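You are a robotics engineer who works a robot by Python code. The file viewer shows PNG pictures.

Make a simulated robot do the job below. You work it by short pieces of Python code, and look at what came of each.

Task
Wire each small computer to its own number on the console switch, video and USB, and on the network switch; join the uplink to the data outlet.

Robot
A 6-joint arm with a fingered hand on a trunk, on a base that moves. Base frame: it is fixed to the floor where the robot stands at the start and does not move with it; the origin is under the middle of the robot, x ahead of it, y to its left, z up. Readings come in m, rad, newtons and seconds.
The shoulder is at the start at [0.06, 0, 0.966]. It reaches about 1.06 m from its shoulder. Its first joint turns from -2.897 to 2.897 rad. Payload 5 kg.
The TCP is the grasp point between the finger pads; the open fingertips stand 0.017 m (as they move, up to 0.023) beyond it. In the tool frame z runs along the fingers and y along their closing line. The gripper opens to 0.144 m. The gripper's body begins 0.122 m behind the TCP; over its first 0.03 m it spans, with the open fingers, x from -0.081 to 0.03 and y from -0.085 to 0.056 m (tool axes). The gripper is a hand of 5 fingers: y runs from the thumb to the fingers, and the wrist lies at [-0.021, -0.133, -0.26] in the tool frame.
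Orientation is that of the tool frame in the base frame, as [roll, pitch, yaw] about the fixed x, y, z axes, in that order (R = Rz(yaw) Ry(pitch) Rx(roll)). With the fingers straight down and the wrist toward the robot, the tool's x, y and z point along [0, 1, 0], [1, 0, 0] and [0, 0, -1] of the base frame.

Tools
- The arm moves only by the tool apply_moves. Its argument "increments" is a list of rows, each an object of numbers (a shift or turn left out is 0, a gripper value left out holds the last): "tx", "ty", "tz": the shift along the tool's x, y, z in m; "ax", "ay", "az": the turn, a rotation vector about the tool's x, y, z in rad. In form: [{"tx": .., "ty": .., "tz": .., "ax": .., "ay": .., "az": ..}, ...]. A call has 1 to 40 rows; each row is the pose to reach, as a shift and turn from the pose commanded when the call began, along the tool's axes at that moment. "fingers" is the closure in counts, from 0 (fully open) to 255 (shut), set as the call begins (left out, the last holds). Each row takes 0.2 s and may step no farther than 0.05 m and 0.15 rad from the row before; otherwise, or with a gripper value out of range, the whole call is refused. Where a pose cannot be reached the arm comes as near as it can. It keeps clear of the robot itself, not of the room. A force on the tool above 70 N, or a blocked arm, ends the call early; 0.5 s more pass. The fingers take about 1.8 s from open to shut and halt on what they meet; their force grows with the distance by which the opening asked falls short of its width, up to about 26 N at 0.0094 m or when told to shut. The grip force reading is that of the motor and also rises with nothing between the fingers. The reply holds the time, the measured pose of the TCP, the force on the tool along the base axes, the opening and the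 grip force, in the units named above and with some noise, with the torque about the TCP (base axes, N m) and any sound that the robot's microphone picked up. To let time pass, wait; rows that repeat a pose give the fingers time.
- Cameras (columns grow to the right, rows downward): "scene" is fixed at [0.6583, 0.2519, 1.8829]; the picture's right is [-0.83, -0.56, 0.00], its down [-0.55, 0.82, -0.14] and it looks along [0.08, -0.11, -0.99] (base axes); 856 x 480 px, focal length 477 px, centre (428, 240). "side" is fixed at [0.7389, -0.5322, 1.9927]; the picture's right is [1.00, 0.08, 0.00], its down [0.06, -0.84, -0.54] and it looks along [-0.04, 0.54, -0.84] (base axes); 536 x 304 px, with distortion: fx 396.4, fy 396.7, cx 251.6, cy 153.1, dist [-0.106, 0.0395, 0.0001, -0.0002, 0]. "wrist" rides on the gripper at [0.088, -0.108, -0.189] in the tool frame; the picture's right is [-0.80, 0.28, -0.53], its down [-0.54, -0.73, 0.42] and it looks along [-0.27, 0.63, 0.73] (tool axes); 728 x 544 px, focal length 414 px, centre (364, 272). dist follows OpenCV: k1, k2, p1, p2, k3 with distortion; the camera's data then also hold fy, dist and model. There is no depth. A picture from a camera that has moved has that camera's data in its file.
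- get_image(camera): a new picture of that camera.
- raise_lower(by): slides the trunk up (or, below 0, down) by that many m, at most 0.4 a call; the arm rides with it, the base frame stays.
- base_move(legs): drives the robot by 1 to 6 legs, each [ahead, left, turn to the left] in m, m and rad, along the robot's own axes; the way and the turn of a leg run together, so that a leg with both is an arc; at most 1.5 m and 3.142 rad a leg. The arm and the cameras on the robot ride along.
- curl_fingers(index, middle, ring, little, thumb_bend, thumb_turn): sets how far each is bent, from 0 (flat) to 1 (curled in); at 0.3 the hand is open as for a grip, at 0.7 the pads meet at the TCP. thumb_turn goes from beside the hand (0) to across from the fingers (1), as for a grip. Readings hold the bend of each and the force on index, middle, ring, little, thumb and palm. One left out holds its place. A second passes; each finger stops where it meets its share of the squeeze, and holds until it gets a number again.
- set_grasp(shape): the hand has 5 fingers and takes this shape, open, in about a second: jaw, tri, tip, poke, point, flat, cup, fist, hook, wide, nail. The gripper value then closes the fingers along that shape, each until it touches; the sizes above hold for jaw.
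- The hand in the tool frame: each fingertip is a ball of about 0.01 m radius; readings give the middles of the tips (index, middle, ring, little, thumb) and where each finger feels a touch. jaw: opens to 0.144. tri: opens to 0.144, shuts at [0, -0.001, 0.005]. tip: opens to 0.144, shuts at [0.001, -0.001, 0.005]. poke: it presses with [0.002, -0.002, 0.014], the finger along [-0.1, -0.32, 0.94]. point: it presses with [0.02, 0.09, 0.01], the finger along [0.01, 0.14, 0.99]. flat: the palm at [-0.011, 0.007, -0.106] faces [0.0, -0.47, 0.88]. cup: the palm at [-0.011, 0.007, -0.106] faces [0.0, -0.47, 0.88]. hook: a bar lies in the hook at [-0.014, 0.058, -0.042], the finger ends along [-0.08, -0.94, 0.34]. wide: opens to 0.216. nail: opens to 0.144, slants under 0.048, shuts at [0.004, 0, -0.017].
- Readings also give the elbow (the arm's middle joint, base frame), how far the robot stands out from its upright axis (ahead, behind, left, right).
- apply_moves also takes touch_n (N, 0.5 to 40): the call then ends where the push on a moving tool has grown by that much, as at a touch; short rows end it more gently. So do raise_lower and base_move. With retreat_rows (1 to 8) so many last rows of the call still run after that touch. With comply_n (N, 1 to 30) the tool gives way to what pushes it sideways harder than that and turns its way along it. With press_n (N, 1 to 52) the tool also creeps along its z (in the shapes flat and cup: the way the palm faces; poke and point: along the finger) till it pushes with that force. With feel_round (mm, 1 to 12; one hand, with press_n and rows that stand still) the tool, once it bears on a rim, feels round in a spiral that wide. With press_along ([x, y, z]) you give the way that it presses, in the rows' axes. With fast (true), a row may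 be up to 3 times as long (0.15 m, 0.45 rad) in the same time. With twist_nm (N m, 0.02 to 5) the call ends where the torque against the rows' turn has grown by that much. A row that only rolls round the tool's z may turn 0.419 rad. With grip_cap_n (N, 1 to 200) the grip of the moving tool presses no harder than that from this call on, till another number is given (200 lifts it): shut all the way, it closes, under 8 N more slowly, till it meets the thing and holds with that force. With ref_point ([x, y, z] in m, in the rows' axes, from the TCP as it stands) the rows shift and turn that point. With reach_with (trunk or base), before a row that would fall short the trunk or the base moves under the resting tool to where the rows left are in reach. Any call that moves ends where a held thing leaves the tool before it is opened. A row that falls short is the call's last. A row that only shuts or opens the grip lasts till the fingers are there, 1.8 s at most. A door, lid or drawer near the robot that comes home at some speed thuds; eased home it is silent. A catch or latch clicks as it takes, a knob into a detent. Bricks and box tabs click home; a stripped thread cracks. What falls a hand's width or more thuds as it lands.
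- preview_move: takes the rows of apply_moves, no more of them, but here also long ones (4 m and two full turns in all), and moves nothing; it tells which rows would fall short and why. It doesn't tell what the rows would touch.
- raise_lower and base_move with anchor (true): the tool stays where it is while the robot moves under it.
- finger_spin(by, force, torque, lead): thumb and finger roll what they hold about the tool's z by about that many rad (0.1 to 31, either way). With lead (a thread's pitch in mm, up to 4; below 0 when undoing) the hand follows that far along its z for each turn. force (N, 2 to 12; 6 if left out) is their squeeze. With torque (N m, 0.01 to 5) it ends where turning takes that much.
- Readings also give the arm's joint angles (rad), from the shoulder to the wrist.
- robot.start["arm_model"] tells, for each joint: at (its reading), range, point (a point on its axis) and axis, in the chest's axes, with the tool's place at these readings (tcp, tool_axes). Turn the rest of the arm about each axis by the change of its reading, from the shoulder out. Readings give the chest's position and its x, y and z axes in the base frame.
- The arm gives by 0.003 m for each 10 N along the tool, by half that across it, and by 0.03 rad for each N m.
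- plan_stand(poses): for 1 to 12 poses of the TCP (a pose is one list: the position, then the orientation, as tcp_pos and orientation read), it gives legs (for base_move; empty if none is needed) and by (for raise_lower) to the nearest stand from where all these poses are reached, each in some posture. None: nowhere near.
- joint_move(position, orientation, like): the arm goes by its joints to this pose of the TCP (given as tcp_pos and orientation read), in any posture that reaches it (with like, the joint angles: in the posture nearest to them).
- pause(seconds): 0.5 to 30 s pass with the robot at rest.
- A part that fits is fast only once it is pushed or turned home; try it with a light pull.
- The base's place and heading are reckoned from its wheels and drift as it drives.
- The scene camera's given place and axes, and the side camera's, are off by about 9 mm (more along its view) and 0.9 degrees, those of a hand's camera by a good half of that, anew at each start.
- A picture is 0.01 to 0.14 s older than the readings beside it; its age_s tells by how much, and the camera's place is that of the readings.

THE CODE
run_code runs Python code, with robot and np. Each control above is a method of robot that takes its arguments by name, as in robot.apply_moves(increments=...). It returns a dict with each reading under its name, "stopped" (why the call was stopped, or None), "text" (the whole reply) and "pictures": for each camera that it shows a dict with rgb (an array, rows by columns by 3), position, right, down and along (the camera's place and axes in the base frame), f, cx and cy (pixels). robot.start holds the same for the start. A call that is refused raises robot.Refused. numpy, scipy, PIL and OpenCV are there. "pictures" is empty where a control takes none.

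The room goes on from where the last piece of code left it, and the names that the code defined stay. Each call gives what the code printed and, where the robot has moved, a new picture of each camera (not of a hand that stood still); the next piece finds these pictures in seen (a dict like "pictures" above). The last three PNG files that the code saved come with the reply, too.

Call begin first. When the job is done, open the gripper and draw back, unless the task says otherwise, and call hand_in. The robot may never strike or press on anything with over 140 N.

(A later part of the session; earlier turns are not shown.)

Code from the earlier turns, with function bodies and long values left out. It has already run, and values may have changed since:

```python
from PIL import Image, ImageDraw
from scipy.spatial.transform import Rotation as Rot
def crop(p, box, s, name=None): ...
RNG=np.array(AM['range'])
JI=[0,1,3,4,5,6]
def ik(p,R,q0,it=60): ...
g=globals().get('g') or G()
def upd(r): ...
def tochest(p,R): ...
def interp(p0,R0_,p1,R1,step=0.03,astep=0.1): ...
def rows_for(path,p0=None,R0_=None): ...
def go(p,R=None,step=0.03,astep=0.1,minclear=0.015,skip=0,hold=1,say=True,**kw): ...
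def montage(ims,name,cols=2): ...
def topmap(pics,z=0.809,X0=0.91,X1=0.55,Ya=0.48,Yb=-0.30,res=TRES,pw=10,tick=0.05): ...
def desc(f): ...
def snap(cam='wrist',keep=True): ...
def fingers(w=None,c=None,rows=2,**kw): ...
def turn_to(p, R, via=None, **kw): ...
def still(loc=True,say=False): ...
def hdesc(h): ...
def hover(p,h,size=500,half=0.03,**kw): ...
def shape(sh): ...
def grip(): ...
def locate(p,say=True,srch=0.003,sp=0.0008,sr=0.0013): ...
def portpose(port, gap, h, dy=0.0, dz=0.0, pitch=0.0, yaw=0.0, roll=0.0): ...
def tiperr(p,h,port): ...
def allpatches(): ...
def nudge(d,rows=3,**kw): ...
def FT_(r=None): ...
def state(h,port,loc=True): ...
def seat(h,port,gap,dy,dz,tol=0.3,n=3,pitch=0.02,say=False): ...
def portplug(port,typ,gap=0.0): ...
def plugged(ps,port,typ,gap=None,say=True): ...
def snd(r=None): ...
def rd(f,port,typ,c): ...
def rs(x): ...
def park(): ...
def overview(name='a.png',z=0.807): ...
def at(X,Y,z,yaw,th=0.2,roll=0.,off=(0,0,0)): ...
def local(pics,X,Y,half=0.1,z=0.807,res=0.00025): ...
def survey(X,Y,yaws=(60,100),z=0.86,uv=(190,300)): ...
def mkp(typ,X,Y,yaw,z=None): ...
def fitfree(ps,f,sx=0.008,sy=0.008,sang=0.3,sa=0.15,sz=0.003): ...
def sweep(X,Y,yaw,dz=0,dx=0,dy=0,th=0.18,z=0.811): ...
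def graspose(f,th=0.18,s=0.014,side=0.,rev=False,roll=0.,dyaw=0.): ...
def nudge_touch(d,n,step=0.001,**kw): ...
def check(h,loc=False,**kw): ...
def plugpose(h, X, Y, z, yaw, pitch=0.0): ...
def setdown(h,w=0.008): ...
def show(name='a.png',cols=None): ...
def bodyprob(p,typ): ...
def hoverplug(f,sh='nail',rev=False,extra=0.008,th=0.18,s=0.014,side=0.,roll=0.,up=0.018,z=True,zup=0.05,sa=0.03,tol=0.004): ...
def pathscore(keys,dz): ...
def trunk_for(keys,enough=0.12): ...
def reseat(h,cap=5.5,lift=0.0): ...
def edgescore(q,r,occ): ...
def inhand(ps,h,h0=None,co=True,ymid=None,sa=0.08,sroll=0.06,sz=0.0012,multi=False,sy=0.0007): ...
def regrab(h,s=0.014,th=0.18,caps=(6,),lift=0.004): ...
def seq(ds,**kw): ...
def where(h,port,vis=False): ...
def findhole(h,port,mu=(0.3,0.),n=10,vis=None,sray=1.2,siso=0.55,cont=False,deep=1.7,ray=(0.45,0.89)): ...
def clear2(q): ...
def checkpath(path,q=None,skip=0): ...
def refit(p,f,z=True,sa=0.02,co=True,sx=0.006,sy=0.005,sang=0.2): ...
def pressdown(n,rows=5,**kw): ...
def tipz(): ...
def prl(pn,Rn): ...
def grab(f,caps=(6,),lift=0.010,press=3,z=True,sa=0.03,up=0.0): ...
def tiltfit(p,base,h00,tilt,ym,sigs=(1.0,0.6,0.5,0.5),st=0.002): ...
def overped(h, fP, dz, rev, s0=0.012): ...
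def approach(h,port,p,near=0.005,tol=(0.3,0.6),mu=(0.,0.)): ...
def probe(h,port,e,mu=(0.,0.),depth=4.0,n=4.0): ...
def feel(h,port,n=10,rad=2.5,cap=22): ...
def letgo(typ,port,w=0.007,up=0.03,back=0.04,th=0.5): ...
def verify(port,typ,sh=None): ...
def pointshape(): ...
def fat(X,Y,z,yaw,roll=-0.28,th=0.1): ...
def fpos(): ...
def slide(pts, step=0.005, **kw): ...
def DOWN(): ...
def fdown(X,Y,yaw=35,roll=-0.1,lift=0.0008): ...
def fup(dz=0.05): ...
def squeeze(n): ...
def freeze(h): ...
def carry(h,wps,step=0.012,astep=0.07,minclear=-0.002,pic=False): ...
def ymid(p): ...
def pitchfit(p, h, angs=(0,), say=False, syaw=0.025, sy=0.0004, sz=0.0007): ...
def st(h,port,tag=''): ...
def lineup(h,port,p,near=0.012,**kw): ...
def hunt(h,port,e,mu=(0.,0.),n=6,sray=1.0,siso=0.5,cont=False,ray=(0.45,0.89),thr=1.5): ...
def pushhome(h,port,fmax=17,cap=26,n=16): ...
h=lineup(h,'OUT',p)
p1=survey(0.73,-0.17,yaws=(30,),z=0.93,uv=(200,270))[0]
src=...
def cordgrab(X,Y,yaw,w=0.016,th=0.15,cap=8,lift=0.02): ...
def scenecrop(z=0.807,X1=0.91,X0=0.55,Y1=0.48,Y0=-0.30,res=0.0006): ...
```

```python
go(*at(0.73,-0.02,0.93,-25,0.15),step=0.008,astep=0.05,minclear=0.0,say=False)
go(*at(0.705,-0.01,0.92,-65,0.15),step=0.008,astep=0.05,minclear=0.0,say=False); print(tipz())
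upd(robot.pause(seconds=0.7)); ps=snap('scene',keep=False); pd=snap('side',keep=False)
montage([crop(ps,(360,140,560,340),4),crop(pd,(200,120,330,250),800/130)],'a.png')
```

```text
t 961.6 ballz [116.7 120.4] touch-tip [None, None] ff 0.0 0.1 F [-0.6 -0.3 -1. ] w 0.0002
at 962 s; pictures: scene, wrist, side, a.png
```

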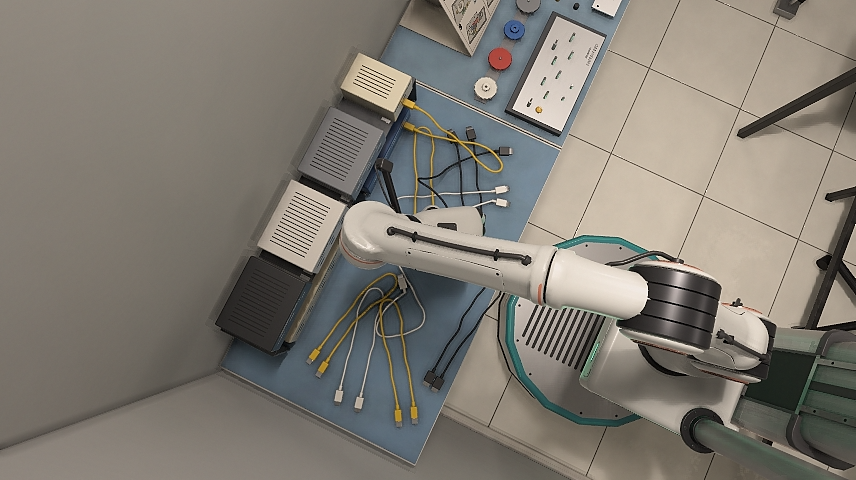

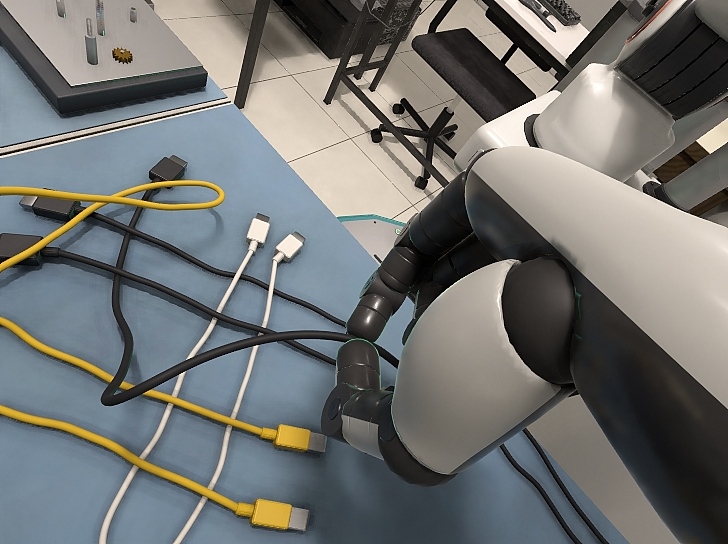

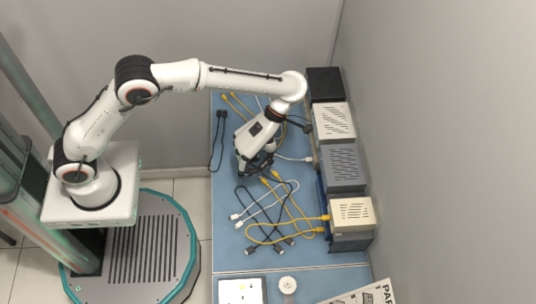

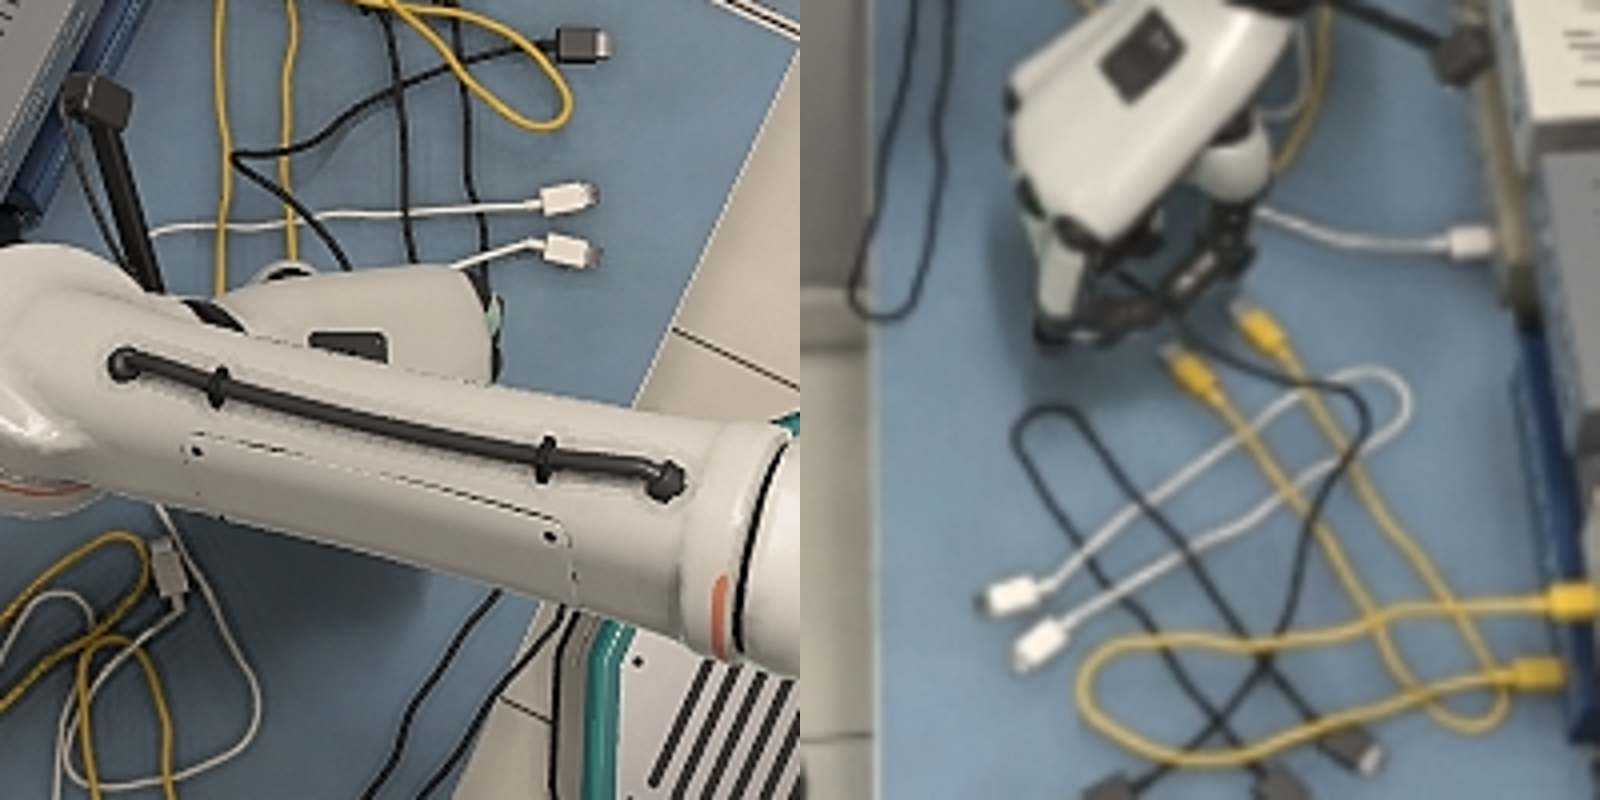

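```python
g.ims=[]
go(*at(0.695,-0.01,0.87,-72,0.15),step=0.006,astep=0.05,minclear=0.0,say=False)
go(*at(0.69,-0.025,0.822,-72,0.15),step=0.005,astep=0.05,minclear=0.0,say=False,touch_n=5); print(tipz())
fingers(0.02,rows=3); go(g.p+[0,0,0.07],step=0.01,minclear=0.0,say=False)
p1=survey(0.68,0.05,yaws=(30,),z=0.90,uv=(200,270))[0]
Image.fromarray(local([p1],0.69,0.04,0.135,res=0.0003)).save('a.png')
```

```text
t 967.2 ballz [18.9 22.7] touch-tip [None, None] ff 0.0 0.0 F [ 0.1 -1.2 -0.1] w 0.0002
at 976 s; pictures: scene, wrist, side, a.png
```

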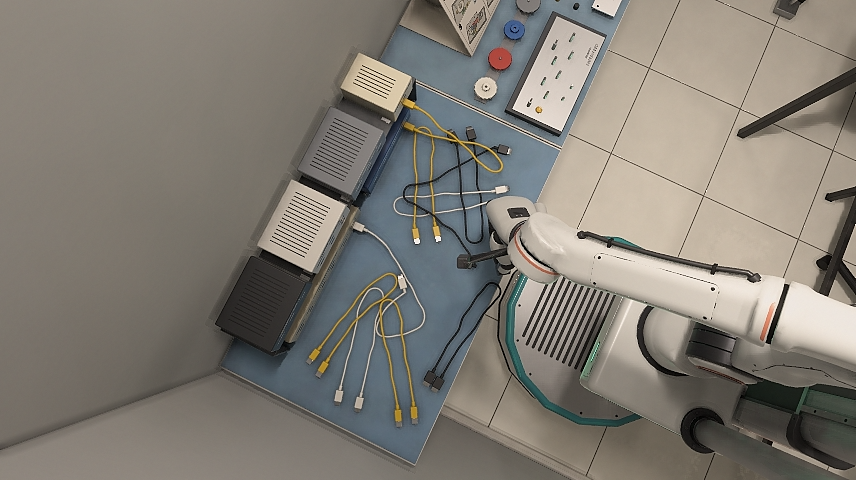

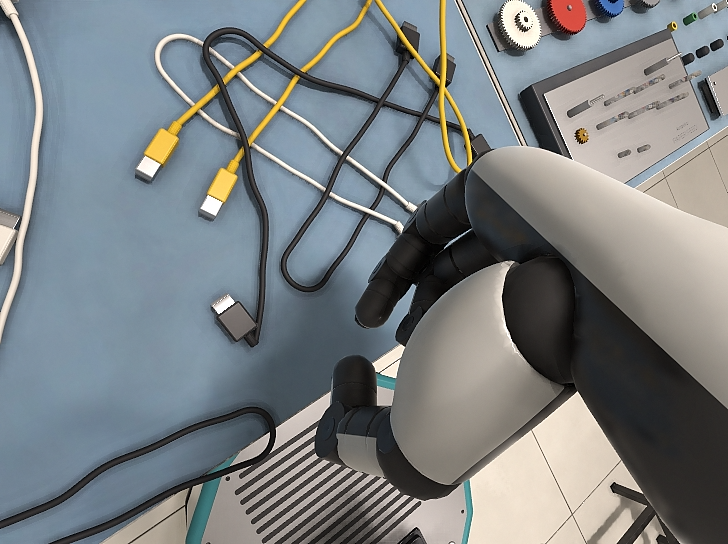

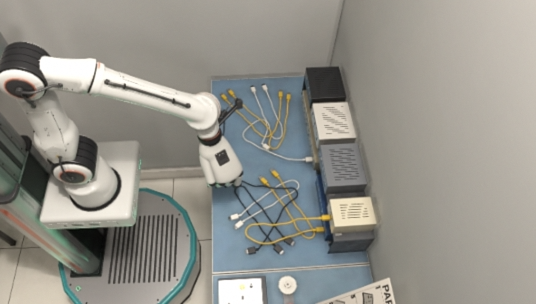

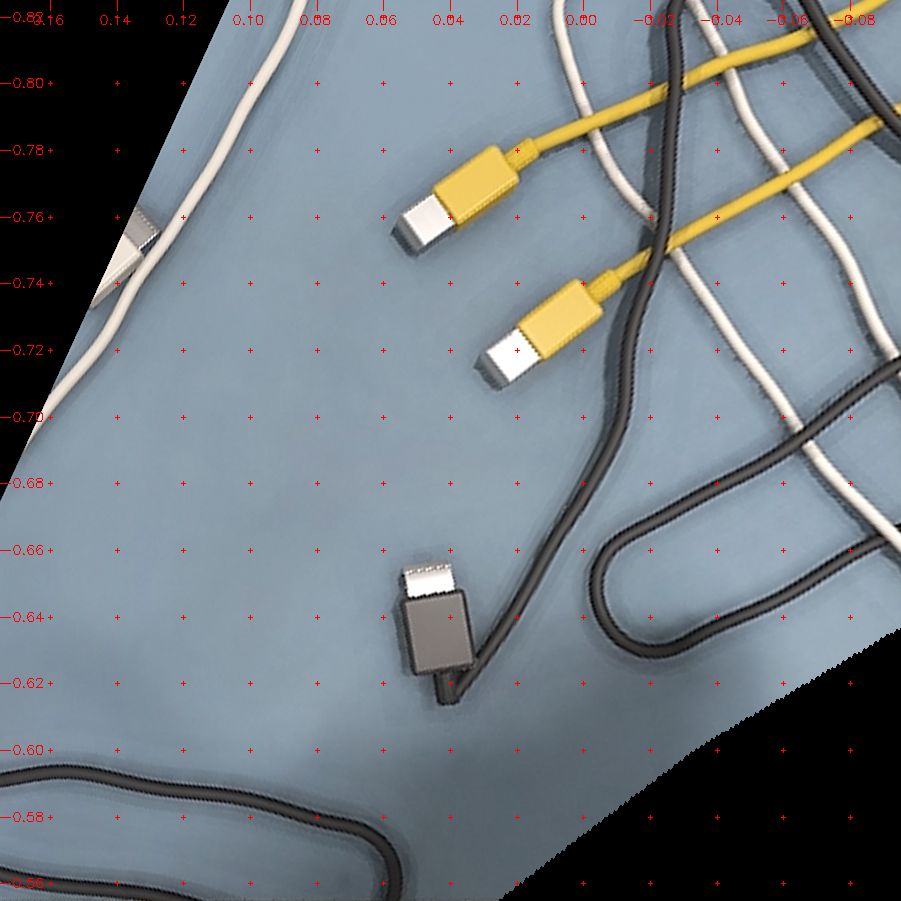

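```python
g.ims=[]
pointshape(); fdown(0.660,0.025,yaw=20); slide([(0.652,0.045),(0.642,0.062)],step=0.004,touch_n=5); slide([(0.648,0.052)]); fup(0.06)
p1=survey(0.65,0.05,yaws=(30,),z=0.89,uv=(200,270))[0]
Image.fromarray(local([p1],0.65,0.05,0.08,res=0.0003)).save('a.png')
```

```text
finger down [0.6602 0.0241 0.8089] [0.4 0.8 2. ]
at 994 s; pictures: scene, wrist, side, a.png
```

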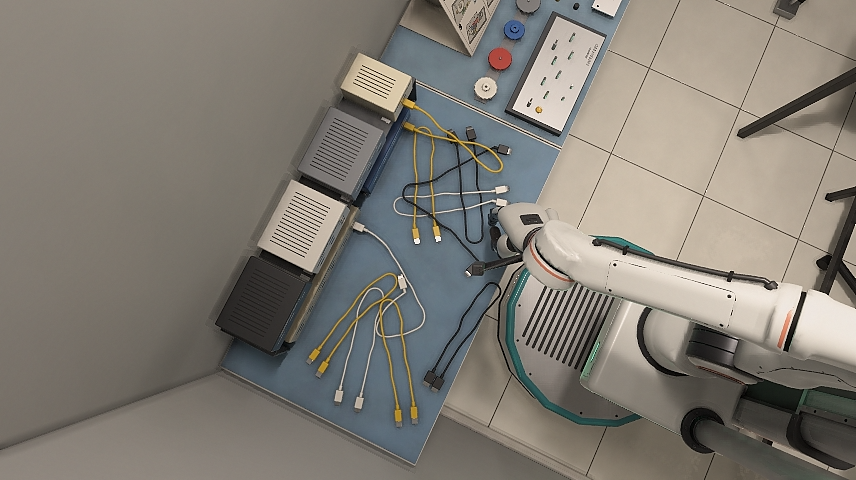

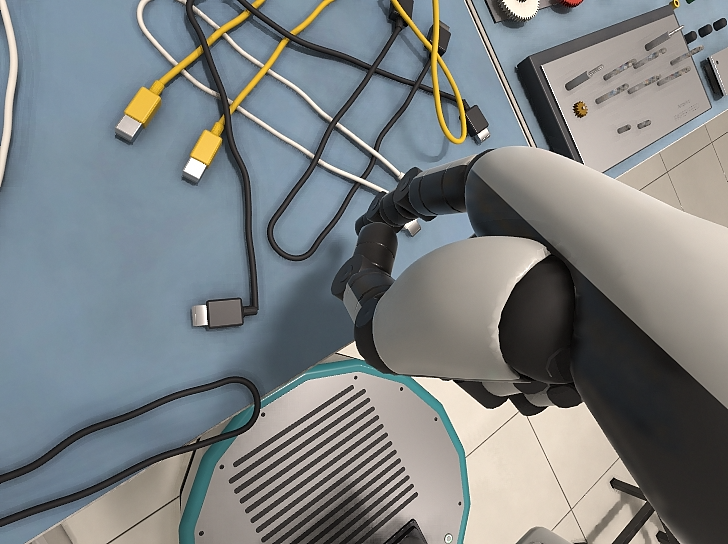

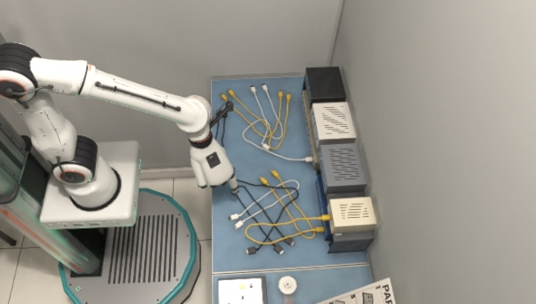

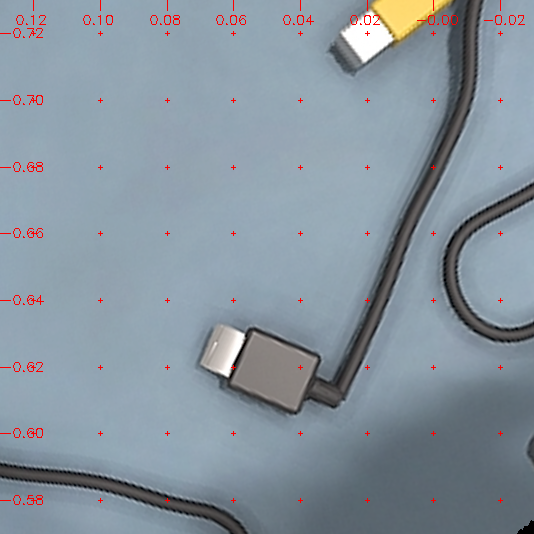

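```python
g.ims=[]
f=mkp('K',0.623,0.058,69); tp,tR=graspose(f,0.28,0.015)
print(trunk_for([(tp+[0,0,0.05],tR),(tp,tR),at(0.72,0.09,0.85,30,0.28),at(0.88,0.119,0.825,0,0.28)]))
f=hoverplug(f,th=0.28,s=0.0155,tol=0.007)
h=grab(f,caps=(5,10),lift=0.012); g.cap=10; squeeze(9); h=check(h); h=freeze(h); show()
```

```text
trunk -0.37 [(np.float64(0.16), 0.82), (np.float64(0.08), 0.87), (np.float64(0.02), 0.92), (np.float64(-0.1), 0.97), (np.float64(-0.36), 1.03), (np.float64(-0.42), 1.1)]
0.1601917650161232
hover K pos [0.6225 0.059  0.8059] yaw/pitch/roll [66.7 -0.5  1.5] n 1 rms 0.19 sd [0.15 0.12 0.29] moved 0.0011 0.05 edge 60 loc (15, 0.23, array([ 0.3,  0.3, -0.1, -0.3, -0.2,  0.3])) w 0.0272
down t 1011.3 ballz [37.2 43.1] touch-tip [None, None] ff 0.0 0.1 F [ 0.1 -0.1  0.2] w 0.0272 [0.0, 0.0, 0.0, 0.0, 0.1, 0.1]
height fix -0.0301
open  K tilt 13.3 yaw -4.7 roll -2.5 pinch(mm) [-25.    7.   34.9] tip [29.2  5.7 24.7] rms 0.17 sd [0.17 0.12 0.29 1.06 1.18 0.64]
NOT DOWN
cap 10.0 t 1011.3 ballz [37.2 43.1] touch-tip [None, None] ff 0.0 0.1 F [ 0.1 -0.1  0.2] w 0.0272
Traceback (most recent call last):
  File "code129", line 5, in <module>
    h=grab(f,caps=(5,10),lift=0.012); g.cap=10; squeeze(9); h=check(h); h=freeze(h); show()
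                                                              ~~~~~^^^
AttributeError: 'NoneType' object has no attribute 'get'
at 1012 s; pictures: scene, wrist, side
```

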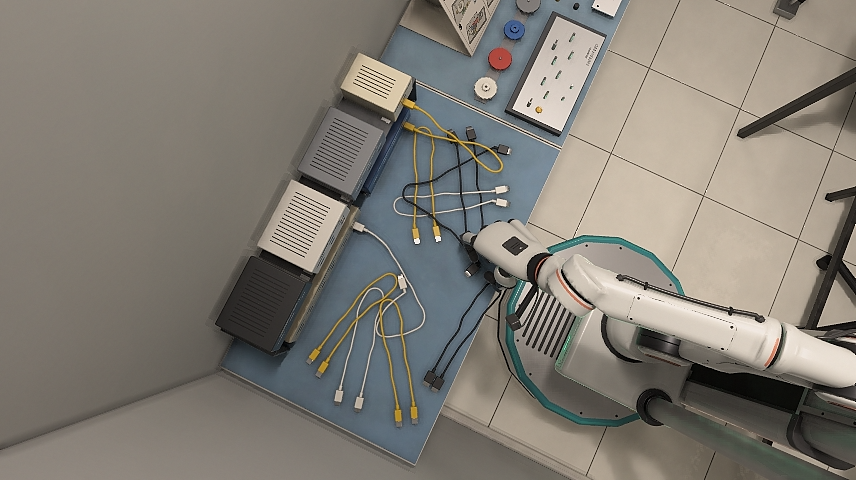

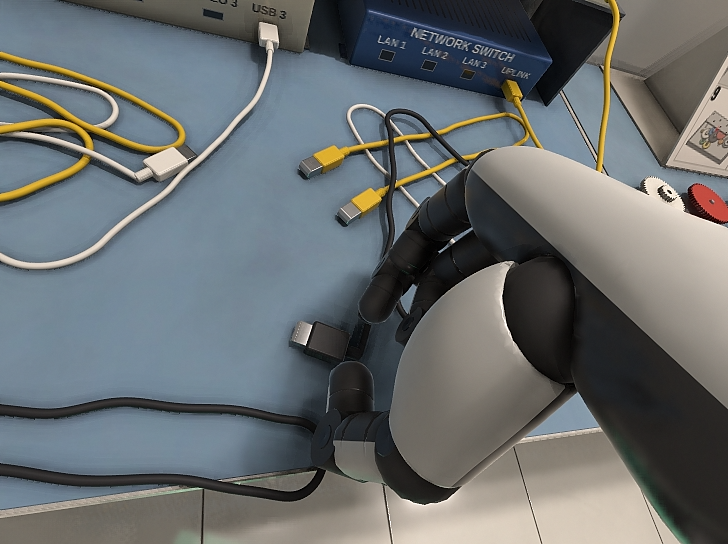

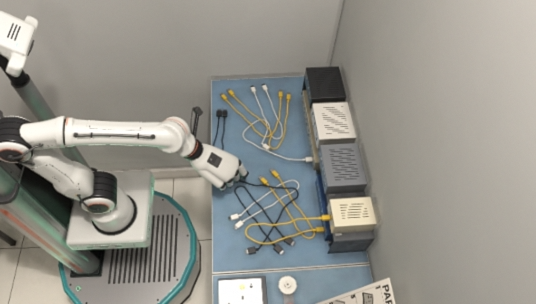

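```python
print(g.r['text']); print(g.q,g.cp)
for th in (0.28,0.1):
    tp,tR=graspose(f,th,0.0155)
    r=robot.preview_move(increments=rows_for(interp(g.p,g.R,tp,tR,0.01,0.05))); print(th,r['text'][:700])
```

```text
time: 1011.8
tcp_pos: [0.5956, 0.128, 0.8232]
orientation: [-3.072, -0.233, 1.214]
force: [0.2, 0.0, 0.2]
mean force: [-0.48, -0.21, 0.1]
torque: [0.01, -0.04, 0.01]
width: 0.0272
finger_force: 0.2
shape: nail
bend: [0.72, 0.93, 0.95, 0.96, 0.48, 1.0]
finger forces: [0.1, 0.0, 0.1, 0.1, 0.0, 0.0]
fingertips: [[0.0029, 0.024, -0.0158], [-0.0118, -0.0061, -0.0672], [-0.0348, -0.0103, -0.0778], [-0.0518, -0.0123, -0.0881], [0.0032, -0.0252, -0.0184]]
joint angles: [-0.115, -0.435, 0.0, 2.292, -0.454, 0.815, 0.606]
elbow: [0.0665, -0.0109, 1.1585]
trunk travel left (down, up): [-0.229, 0.361]
robot x, y, heading: [0.1159, 0.0077, 0.143]
stands out: [0.568, 0.319, 0.319, 0.319]
chest position: [0.1163, 0.0081, 0.8214]
chest axes: [[0.9901, 0.1401, -0.0002], [-0.1401, 0.9901, -0.0004], [0.0001, 0.0005, 1.0]]
[-0.115 -0.435  0.     2.292 -0.454  0.815  0.606] [0.1163 0.0081 0.8214]
0.28 every row is in reach
fingertips at the last pose, as now bent (base frame): [[0.628, 0.129, 0.809], [0.592, 0.109, 0.854], [0.581, 0.085, 0.858], [0.575, 0.067, 0.863], [0.581, 0.141, 0.811]]
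0.1 every row is in reach
fingertips at the last pose, as now bent (base frame): [[0.628, 0.128, 0.81], [0.594, 0.117, 0.859], [0.584, 0.095, 0.867], [0.577, 0.078, 0.876], [0.581, 0.141, 0.812]]
at 1012 s; pictures: scene, wrist, side
```

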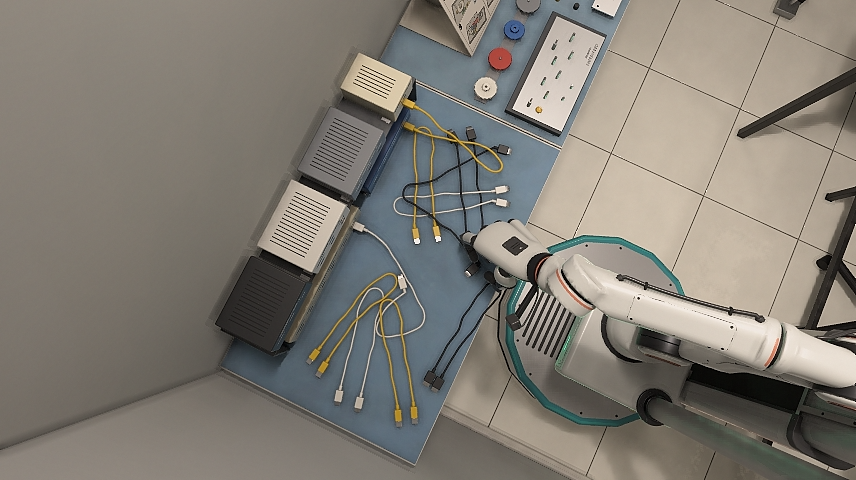

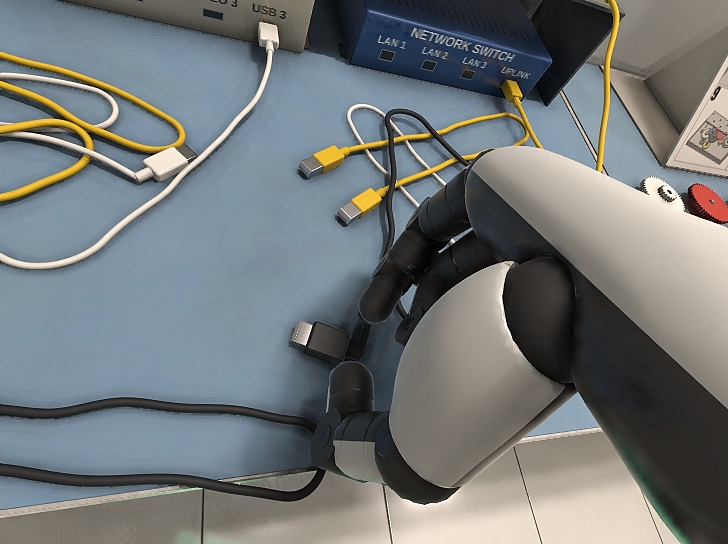

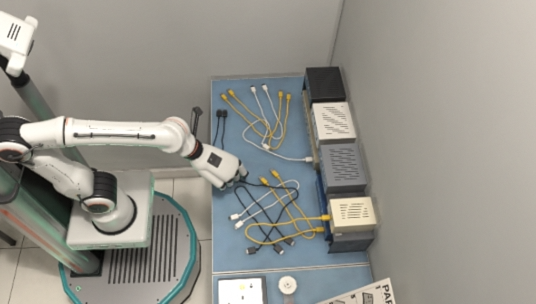

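```python
tp,tR=graspose(f,0.28,0.0155)
for dz in (0.025,0.016):
    go(tp+[0,0,dz],tR,step=0.005,astep=0.03,minclear=0.0,say=False); print((g.p-tp-[0,0,dz]).round(4),Rot.from_matrix(g.R.T@tR).as_rotvec().round(3),g.q,g.cp,snd())
```

```text
[-0.0066 -0.0033  0.0025] [-0.024  0.021 -0.047] [-0.101 -0.443  0.     2.32  -0.394  0.733  0.571] [0.1163 0.0081 0.8214] ["out of reach, approached as far as the arm can: row 3 (row 3: the arm would meet the robot's body; short by 0.003 m and 0.035 rad)"]
[ 0.002  -0.0012  0.0001] [-0.001 -0.002 -0.006] [-0.084 -0.436  0.     2.356 -0.328  0.623  0.541] [0.1163 0.0081 0.8214] []
at 1014 s; pictures: scene, wrist, side
```

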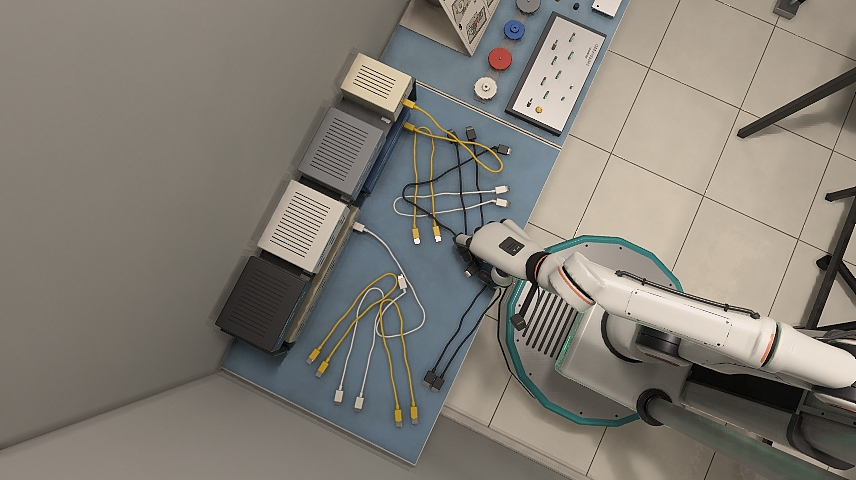

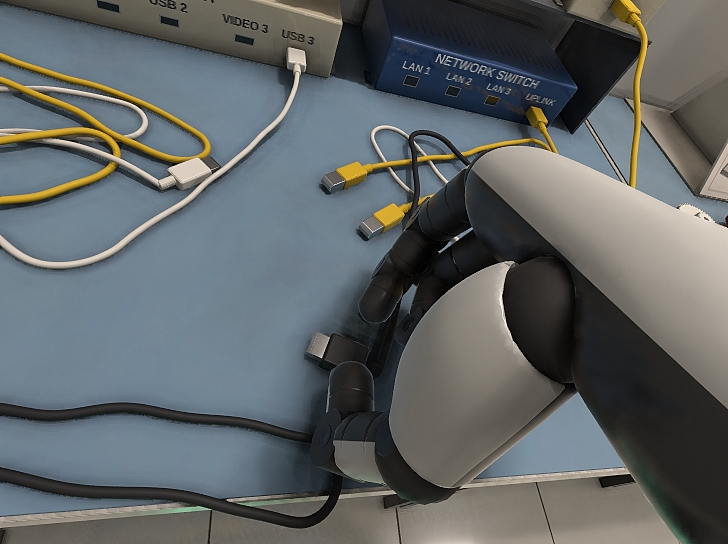

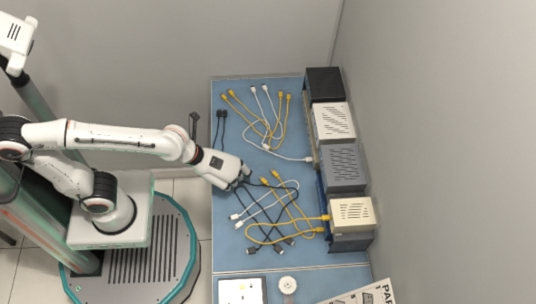

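```python
src=r'''
def inlim(q): return float(min(q[1]+0.45,min(min(q[i]-RNG[i,0],RNG[i,1]-q[i]) for i in JI)))
_go0=globals().get('_go0') or go
def go(p,R=None,**kw):
    r=_go0(p,R,**kw)
    if 'out of reach' in r['text']: raise RuntimeError([l for l in r['text'].split('\n') if 'out of reach' in l][0])
    return r
'''
open('lib21.py','a').write(src); exec(src)
for dz in (0,0.02,0.04,0.06):
    sv=g.cp.copy(); g.cp=g.cp+[0,0,dz]; print(dz,[ik(*tochest(tp+[0,0,u],tR),g.q)[0].round(2) for u in (0,0.02)]); g.cp=sv
upd(robot.raise_lower(by=0.035))
g.ims=[]
go(tp+[0,0,0.018]-0.008*tR[:,1]*0,tR,step=0.005,minclear=0.0,say=False); g.hp=still(); f=refit(g.hp,f); print(desc(f),g.q)
h=grab(f,caps=(5,10),lift=0.012)
if h: g.cap=10; squeeze(9); h=check(h); h=freeze(h)
show()
```

```text
0 [array([-0.09, -0.42,  0.  ,  2.39, -0.33,  0.57,  0.57]), array([-0.09, -0.44,  0.  ,  2.35, -0.33,  0.63,  0.53])]
0.02 [array([-0.09, -0.4 ,  0.  ,  2.42, -0.34,  0.5 ,  0.61]), array([-0.09, -0.42,  0.  ,  2.39, -0.33,  0.57,  0.57])]
0.04 [array([-0.09, -0.37,  0.  ,  2.46, -0.35,  0.43,  0.67]), array([-0.09, -0.4 ,  0.  ,  2.42, -0.34,  0.5 ,  0.61])]
0.06 [array([-0.09, -0.34,  0.  ,  2.48, -0.38,  0.36,  0.73]), array([-0.09, -0.37,  0.  ,  2.46, -0.35,  0.43,  0.67])]
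K pos [0.6229 0.0592 0.8059] yaw/pitch/roll [66.9  0.2  0.2] n 1 rms 0.11 sd [0.19 0.12 0.29] [-0.091 -0.41   0.     2.421 -0.344  0.515  0.609]
down t 1021.9 ballz [ 9.4 11.8] touch-tip [None, [-5.3, 9.3, 11.5]] ff 0.1 3.6 F [-0.7 -0.5  2.4] w 0.0282 [0.1, 0.1, 0.1, 0.0, 3.6, 0.0]
height fix -0.0007
open  K tilt 15.9 yaw -0.1 roll 0.7 pinch(mm) [-15.2  -0.4   5.1] tip [25.3 -0.5 -5.4] rms 0.13 sd [0.2  0.13 0.28 1.03 1.16 0.76]
shut  K tilt 17.5 yaw -0.7 roll 1.4 pinch(mm) [-15.2  -0.6   5.2] tip [25.  -1.1 -4.7] rms 0.13 sd [0.24 0.32 0.4  1.44 1.42 0.84] 
 t 1024.6 ballz [ 8.6 11.4] touch-tip [[-0.1, -8.1, 0.7], [-0.9, 9.1, 3.2]] ff 7.9 9.6 F [-0.5  0.3  2.3] w 0.0149
held  K tilt 17.8 yaw -0.7 roll 1.2 pinch(mm) [-15.4  -0.9   5.8] tip [24.9 -1.3 -4.1] rms 0.13 sd [0.26 0.4  0.58 1.48 1.56 0.78] ff 4.3 4.1 w 0.014
t 1026.3 ballz [19.8 22.2] touch-tip [[0.3, -7.9, 0.9], [1.5, 9.3, 1.8]] ff 4.3 4.1 F [ 0.2  0.2 -0.3] w 0.014
cap 21.4 t 1027.2 ballz [19.1 22.1] touch-tip [[-0.9, -6.1, -0.6], [0.2, 8.7, 2.5]] ff 8.8 8.6 F [-0.3 -0.1 -0. ] w 0.0136
held  K tilt 17.2 yaw -0.7 roll 1.8 pinch(mm) [-15.4  -1.4   5.5] tip [25.2 -1.8 -4.6] rms 0.14 sd [0.23 0.38 0.58 1.4  1.6  0.77] ff 8.7 8.7 w 0.0133
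at 1028 s; pictures: scene, wrist, side, a.png
```

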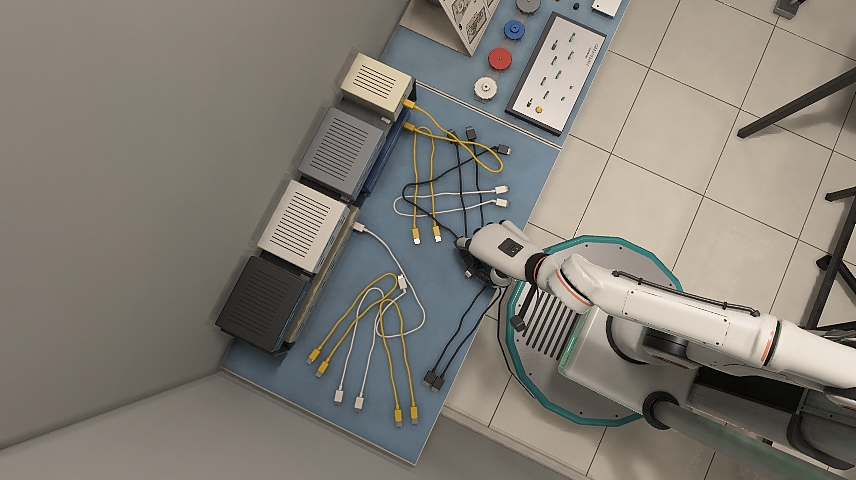

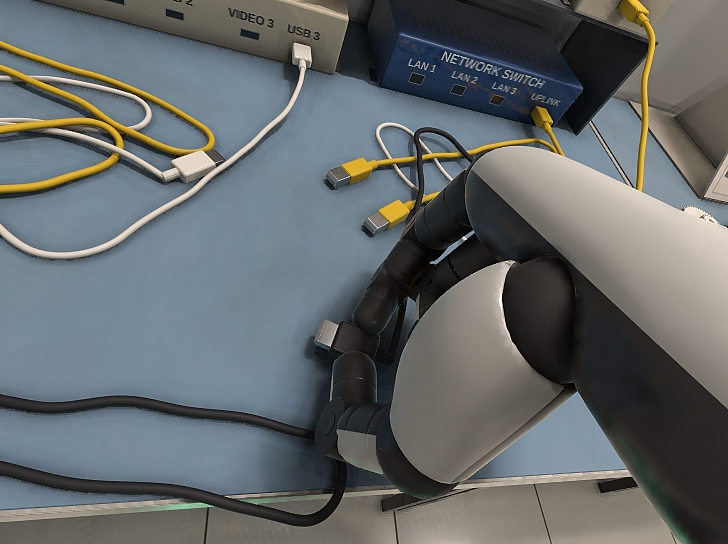

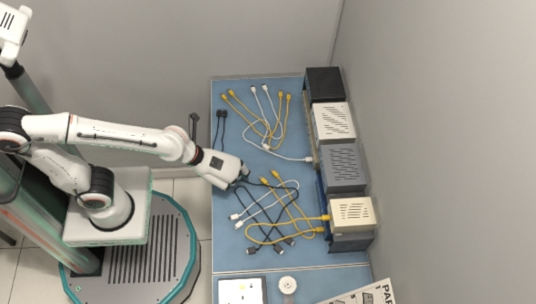

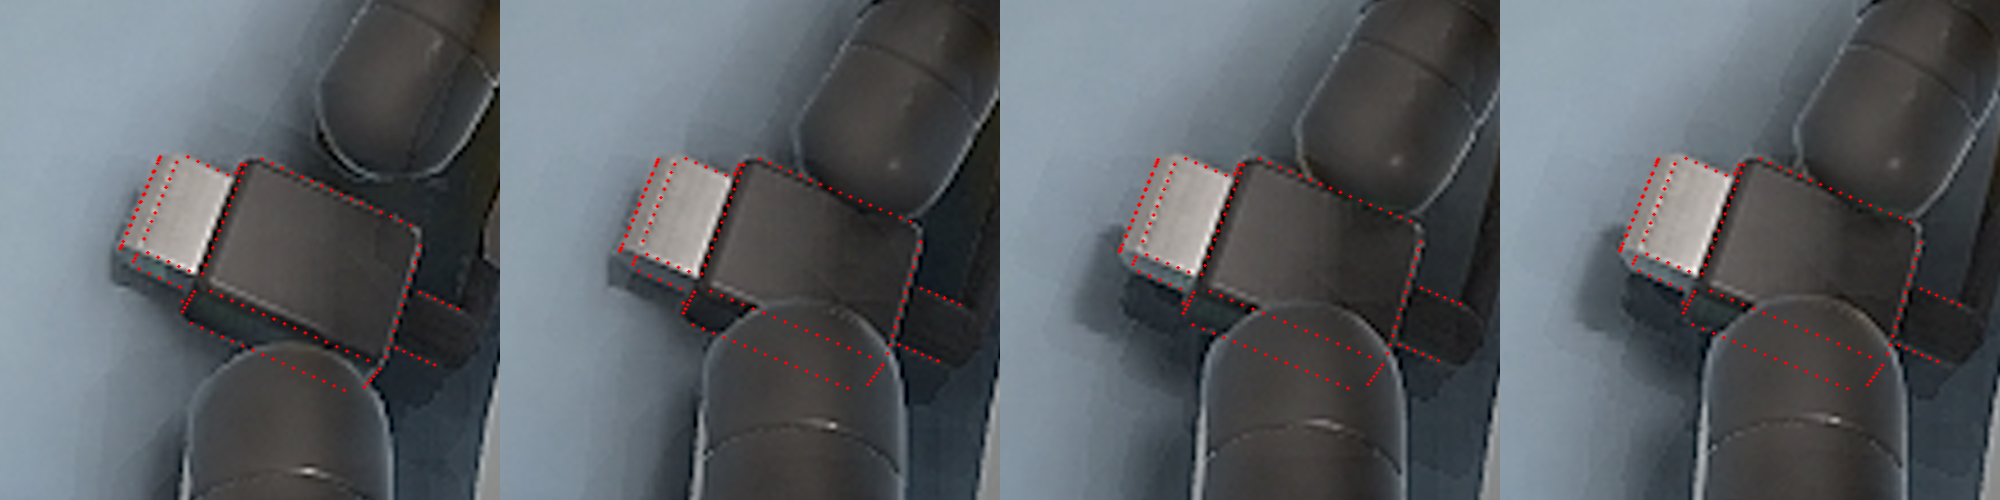

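```python
src=r'''
def toport(h,port,far=0.06,angs=(0,5,-5),**kw):
    go(*portpose(port,far,h,**kw),step=0.008,astep=0.05,minclear=-0.004,say=False)
    p=still(); h=pitchfit(p,h,angs); print('  far ',hdesc(h)[:95],*[x.round(1) for x in tiperr(p,h,port)],p.get('loc')); g.ims.append(hover(p,h)); g.lastp=p
    return h
'''
open('lib21.py','a').write(src); exec(src)
g.ims=[]
h=carry(h,[(0.645,0.075,0.83,55),(0.70,0.13,0.845,35),(0.78,0.135,0.835,10)])
if not g.lost:
    h=toport(h,'V3')
show()
```

```text
(0.645, 0.075, 0.83, 55) t 1029.1 ballz [33.2 35.5] touch-tip [[-2.0, -7.3, 1.6], [-0.5, 8.1, 3.4]] ff 13.7 13.6 F [ 0.5 -0.5  0.5] w 0.0128
  (0.7, 0.13, 0.845, 35) t 1031.2 ballz [48.5 49.8] touch-tip [[-2.2, -6.6, 4.5], [-1.9, 8.9, 4.6]] ff 16.0 15.7 F [-0.9  0.1  0.2] w 0.0128
  (0.78, 0.135, 0.835, 10) t 1033.7 ballz [39.6 41.6] touch-tip [[-0.7, -7.5, 1.3], [-1.7, 8.5, 3.0]] ff 9.3 9.3 F [0.  0.  0.3] w 0.0136
  far  K tilt 15.4 yaw -0.7 roll 2.3 pinch(mm) [-15.2  -1.3   5.8] tip [25.3 -1.9 -5. ] rms 0.24 sd [0 [-60.3  -0.7  -1.4] [-0.1 -1.7  0.3] (18, 1.08, array([-0.4, -1.4, -1. , -0.4, -0.4,  0.5]))
at 1036 s; pictures: scene, wrist, side, a.png
```

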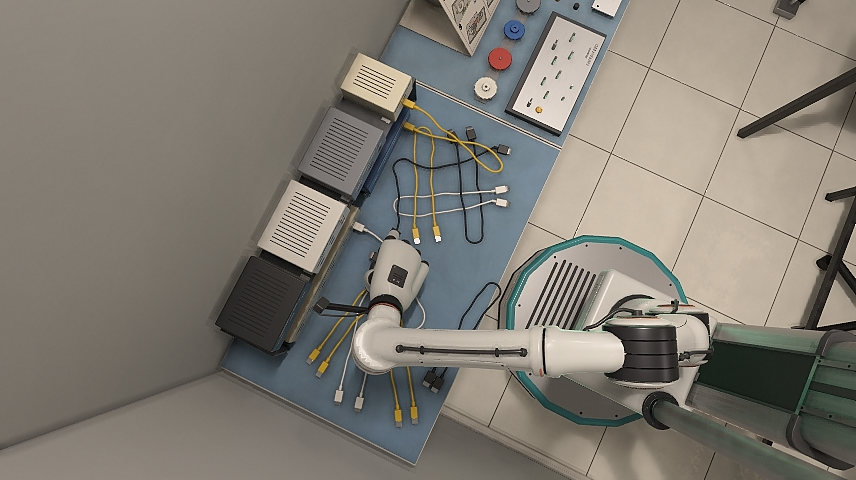

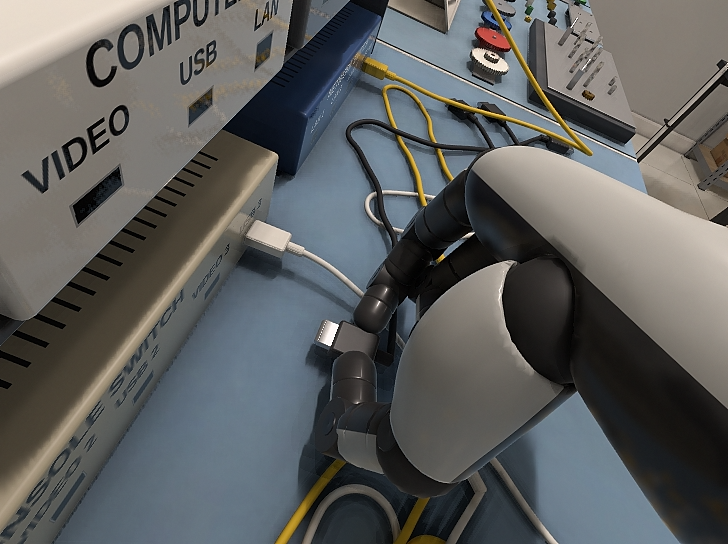

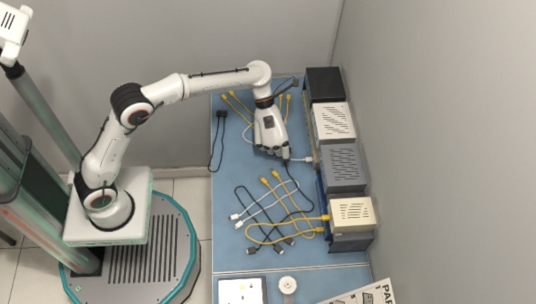

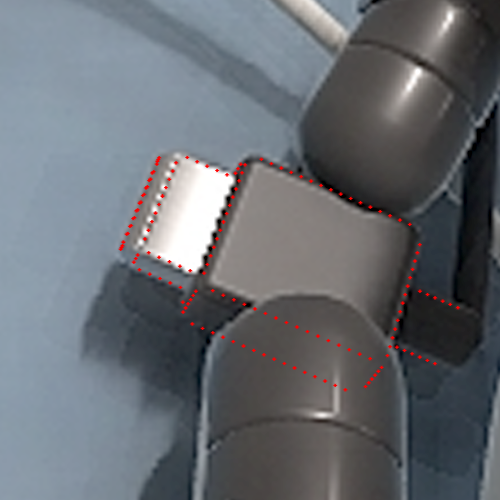

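```python
g.ims=[]; e=approach(h,'V3',g.lastp,near=0.005); print(tipz()); ok,e=hunt(h,'V3',e,n=4); print(ok,tipz())
```

```text
near [-6.   0.4  0.1] [-0.2 -0.1  0.1] (9, 0.12, array([-0.6, -0.1, -0.3, -0.1,  0.1,  0.1]))
  near [-4.7  0.4  1. ] [-0.2 -0.1  0.1] (10, 0.16, array([-0.3,  0.3, -0.1, -0.2,  0. ,  0.2]))
  near [-3.6  0.4  0.1] [-0.2 -0.1  0.1] (10, 0.16, array([-0.2, -0.4, -0.5,  0.1,  0.1,  0.3]))
t 1042.1 ballz [24.5 25.5] touch-tip [[-2.4, -6.3, 2.0], [0.1, 9.3, 3.7]] ff 10.0 9.3 F [-0.   0.1  0.9] w 0.0135
  try (-0.0,-0.0) stop [ 1.5 -0.2  0.3] F [-0.6  0.2  0.8] Ty -0.06 ff 9.3 w 0.0129 
  try (0.5,0.4) stop [2.2 0.7 0.8] F [-0.6  0.1  0.9] Ty -0.03 ff 10.2 w 0.0136 
True t 1049.5 ballz [24.6 26.4] touch-tip [[-2.1, -7.3, 2.6], [-1.2, 8.3, 3.9]] ff 10.2 10.2 F [-0.6  0.1  0.9] w 0.0136
at 1049 s; pictures: scene, wrist, side
```

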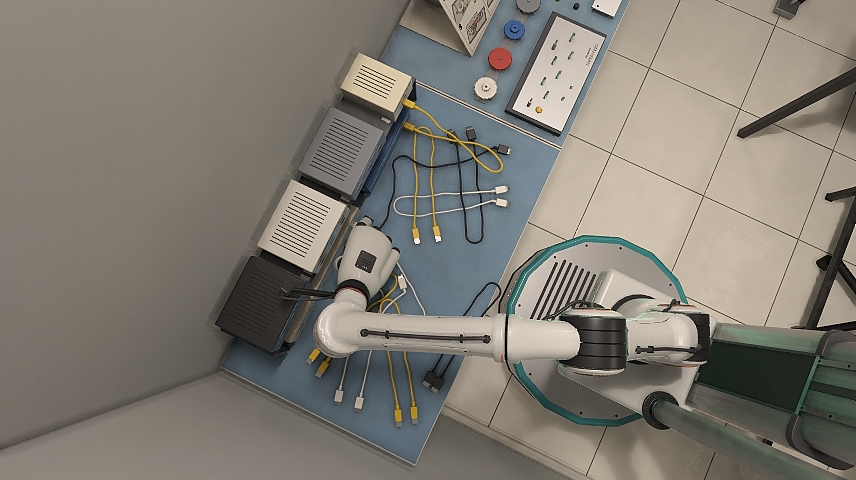

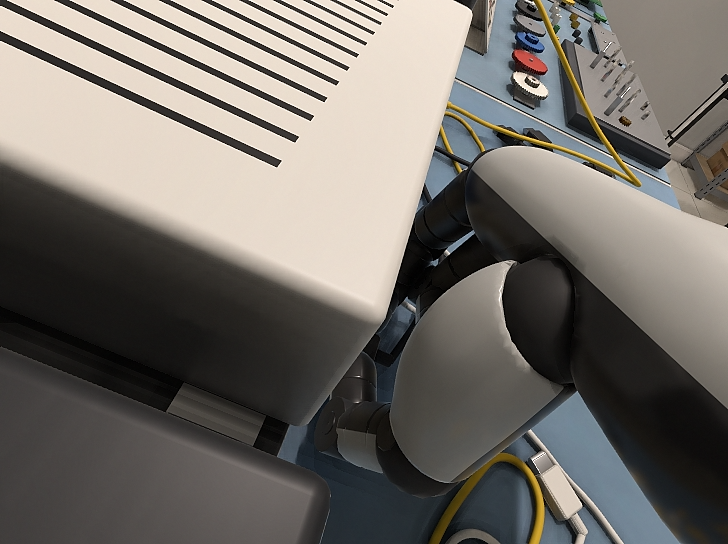

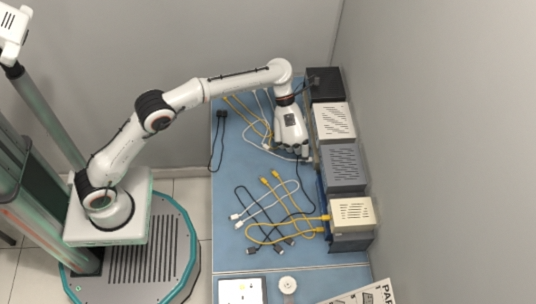

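```python
g.ims=[hover(g.lastp,h,gm=0.5)]
for k in range(3):
    seq([(1.2,0,0)]*4); e=st(h,'V3','fwd')
    if FT_()[0]<-5: break
g.ims.append(hover(g.lastp,h,gm=0.5)); print(tipz()); show()
```

```text
fwd [2.7 0.2 0.8] F [-4.2  0.2  1.1] Ty -0.02 ff 19.2 w 0.0134 
  fwd [ 3.  -0.2  0.7] F [-5.8  0.6  1.2] Ty -0.11 ff 19.8 w 0.0134 
t 1051.6 ballz [24.6 24.9] touch-tip [[-4.2, -6.6, 6.1], [-2.9, 8.8, 5.3]] ff 19.8 20.3 F [-5.8  0.6  1.2] w 0.0134
at 1052 s; pictures: scene, wrist, side, a.png
```

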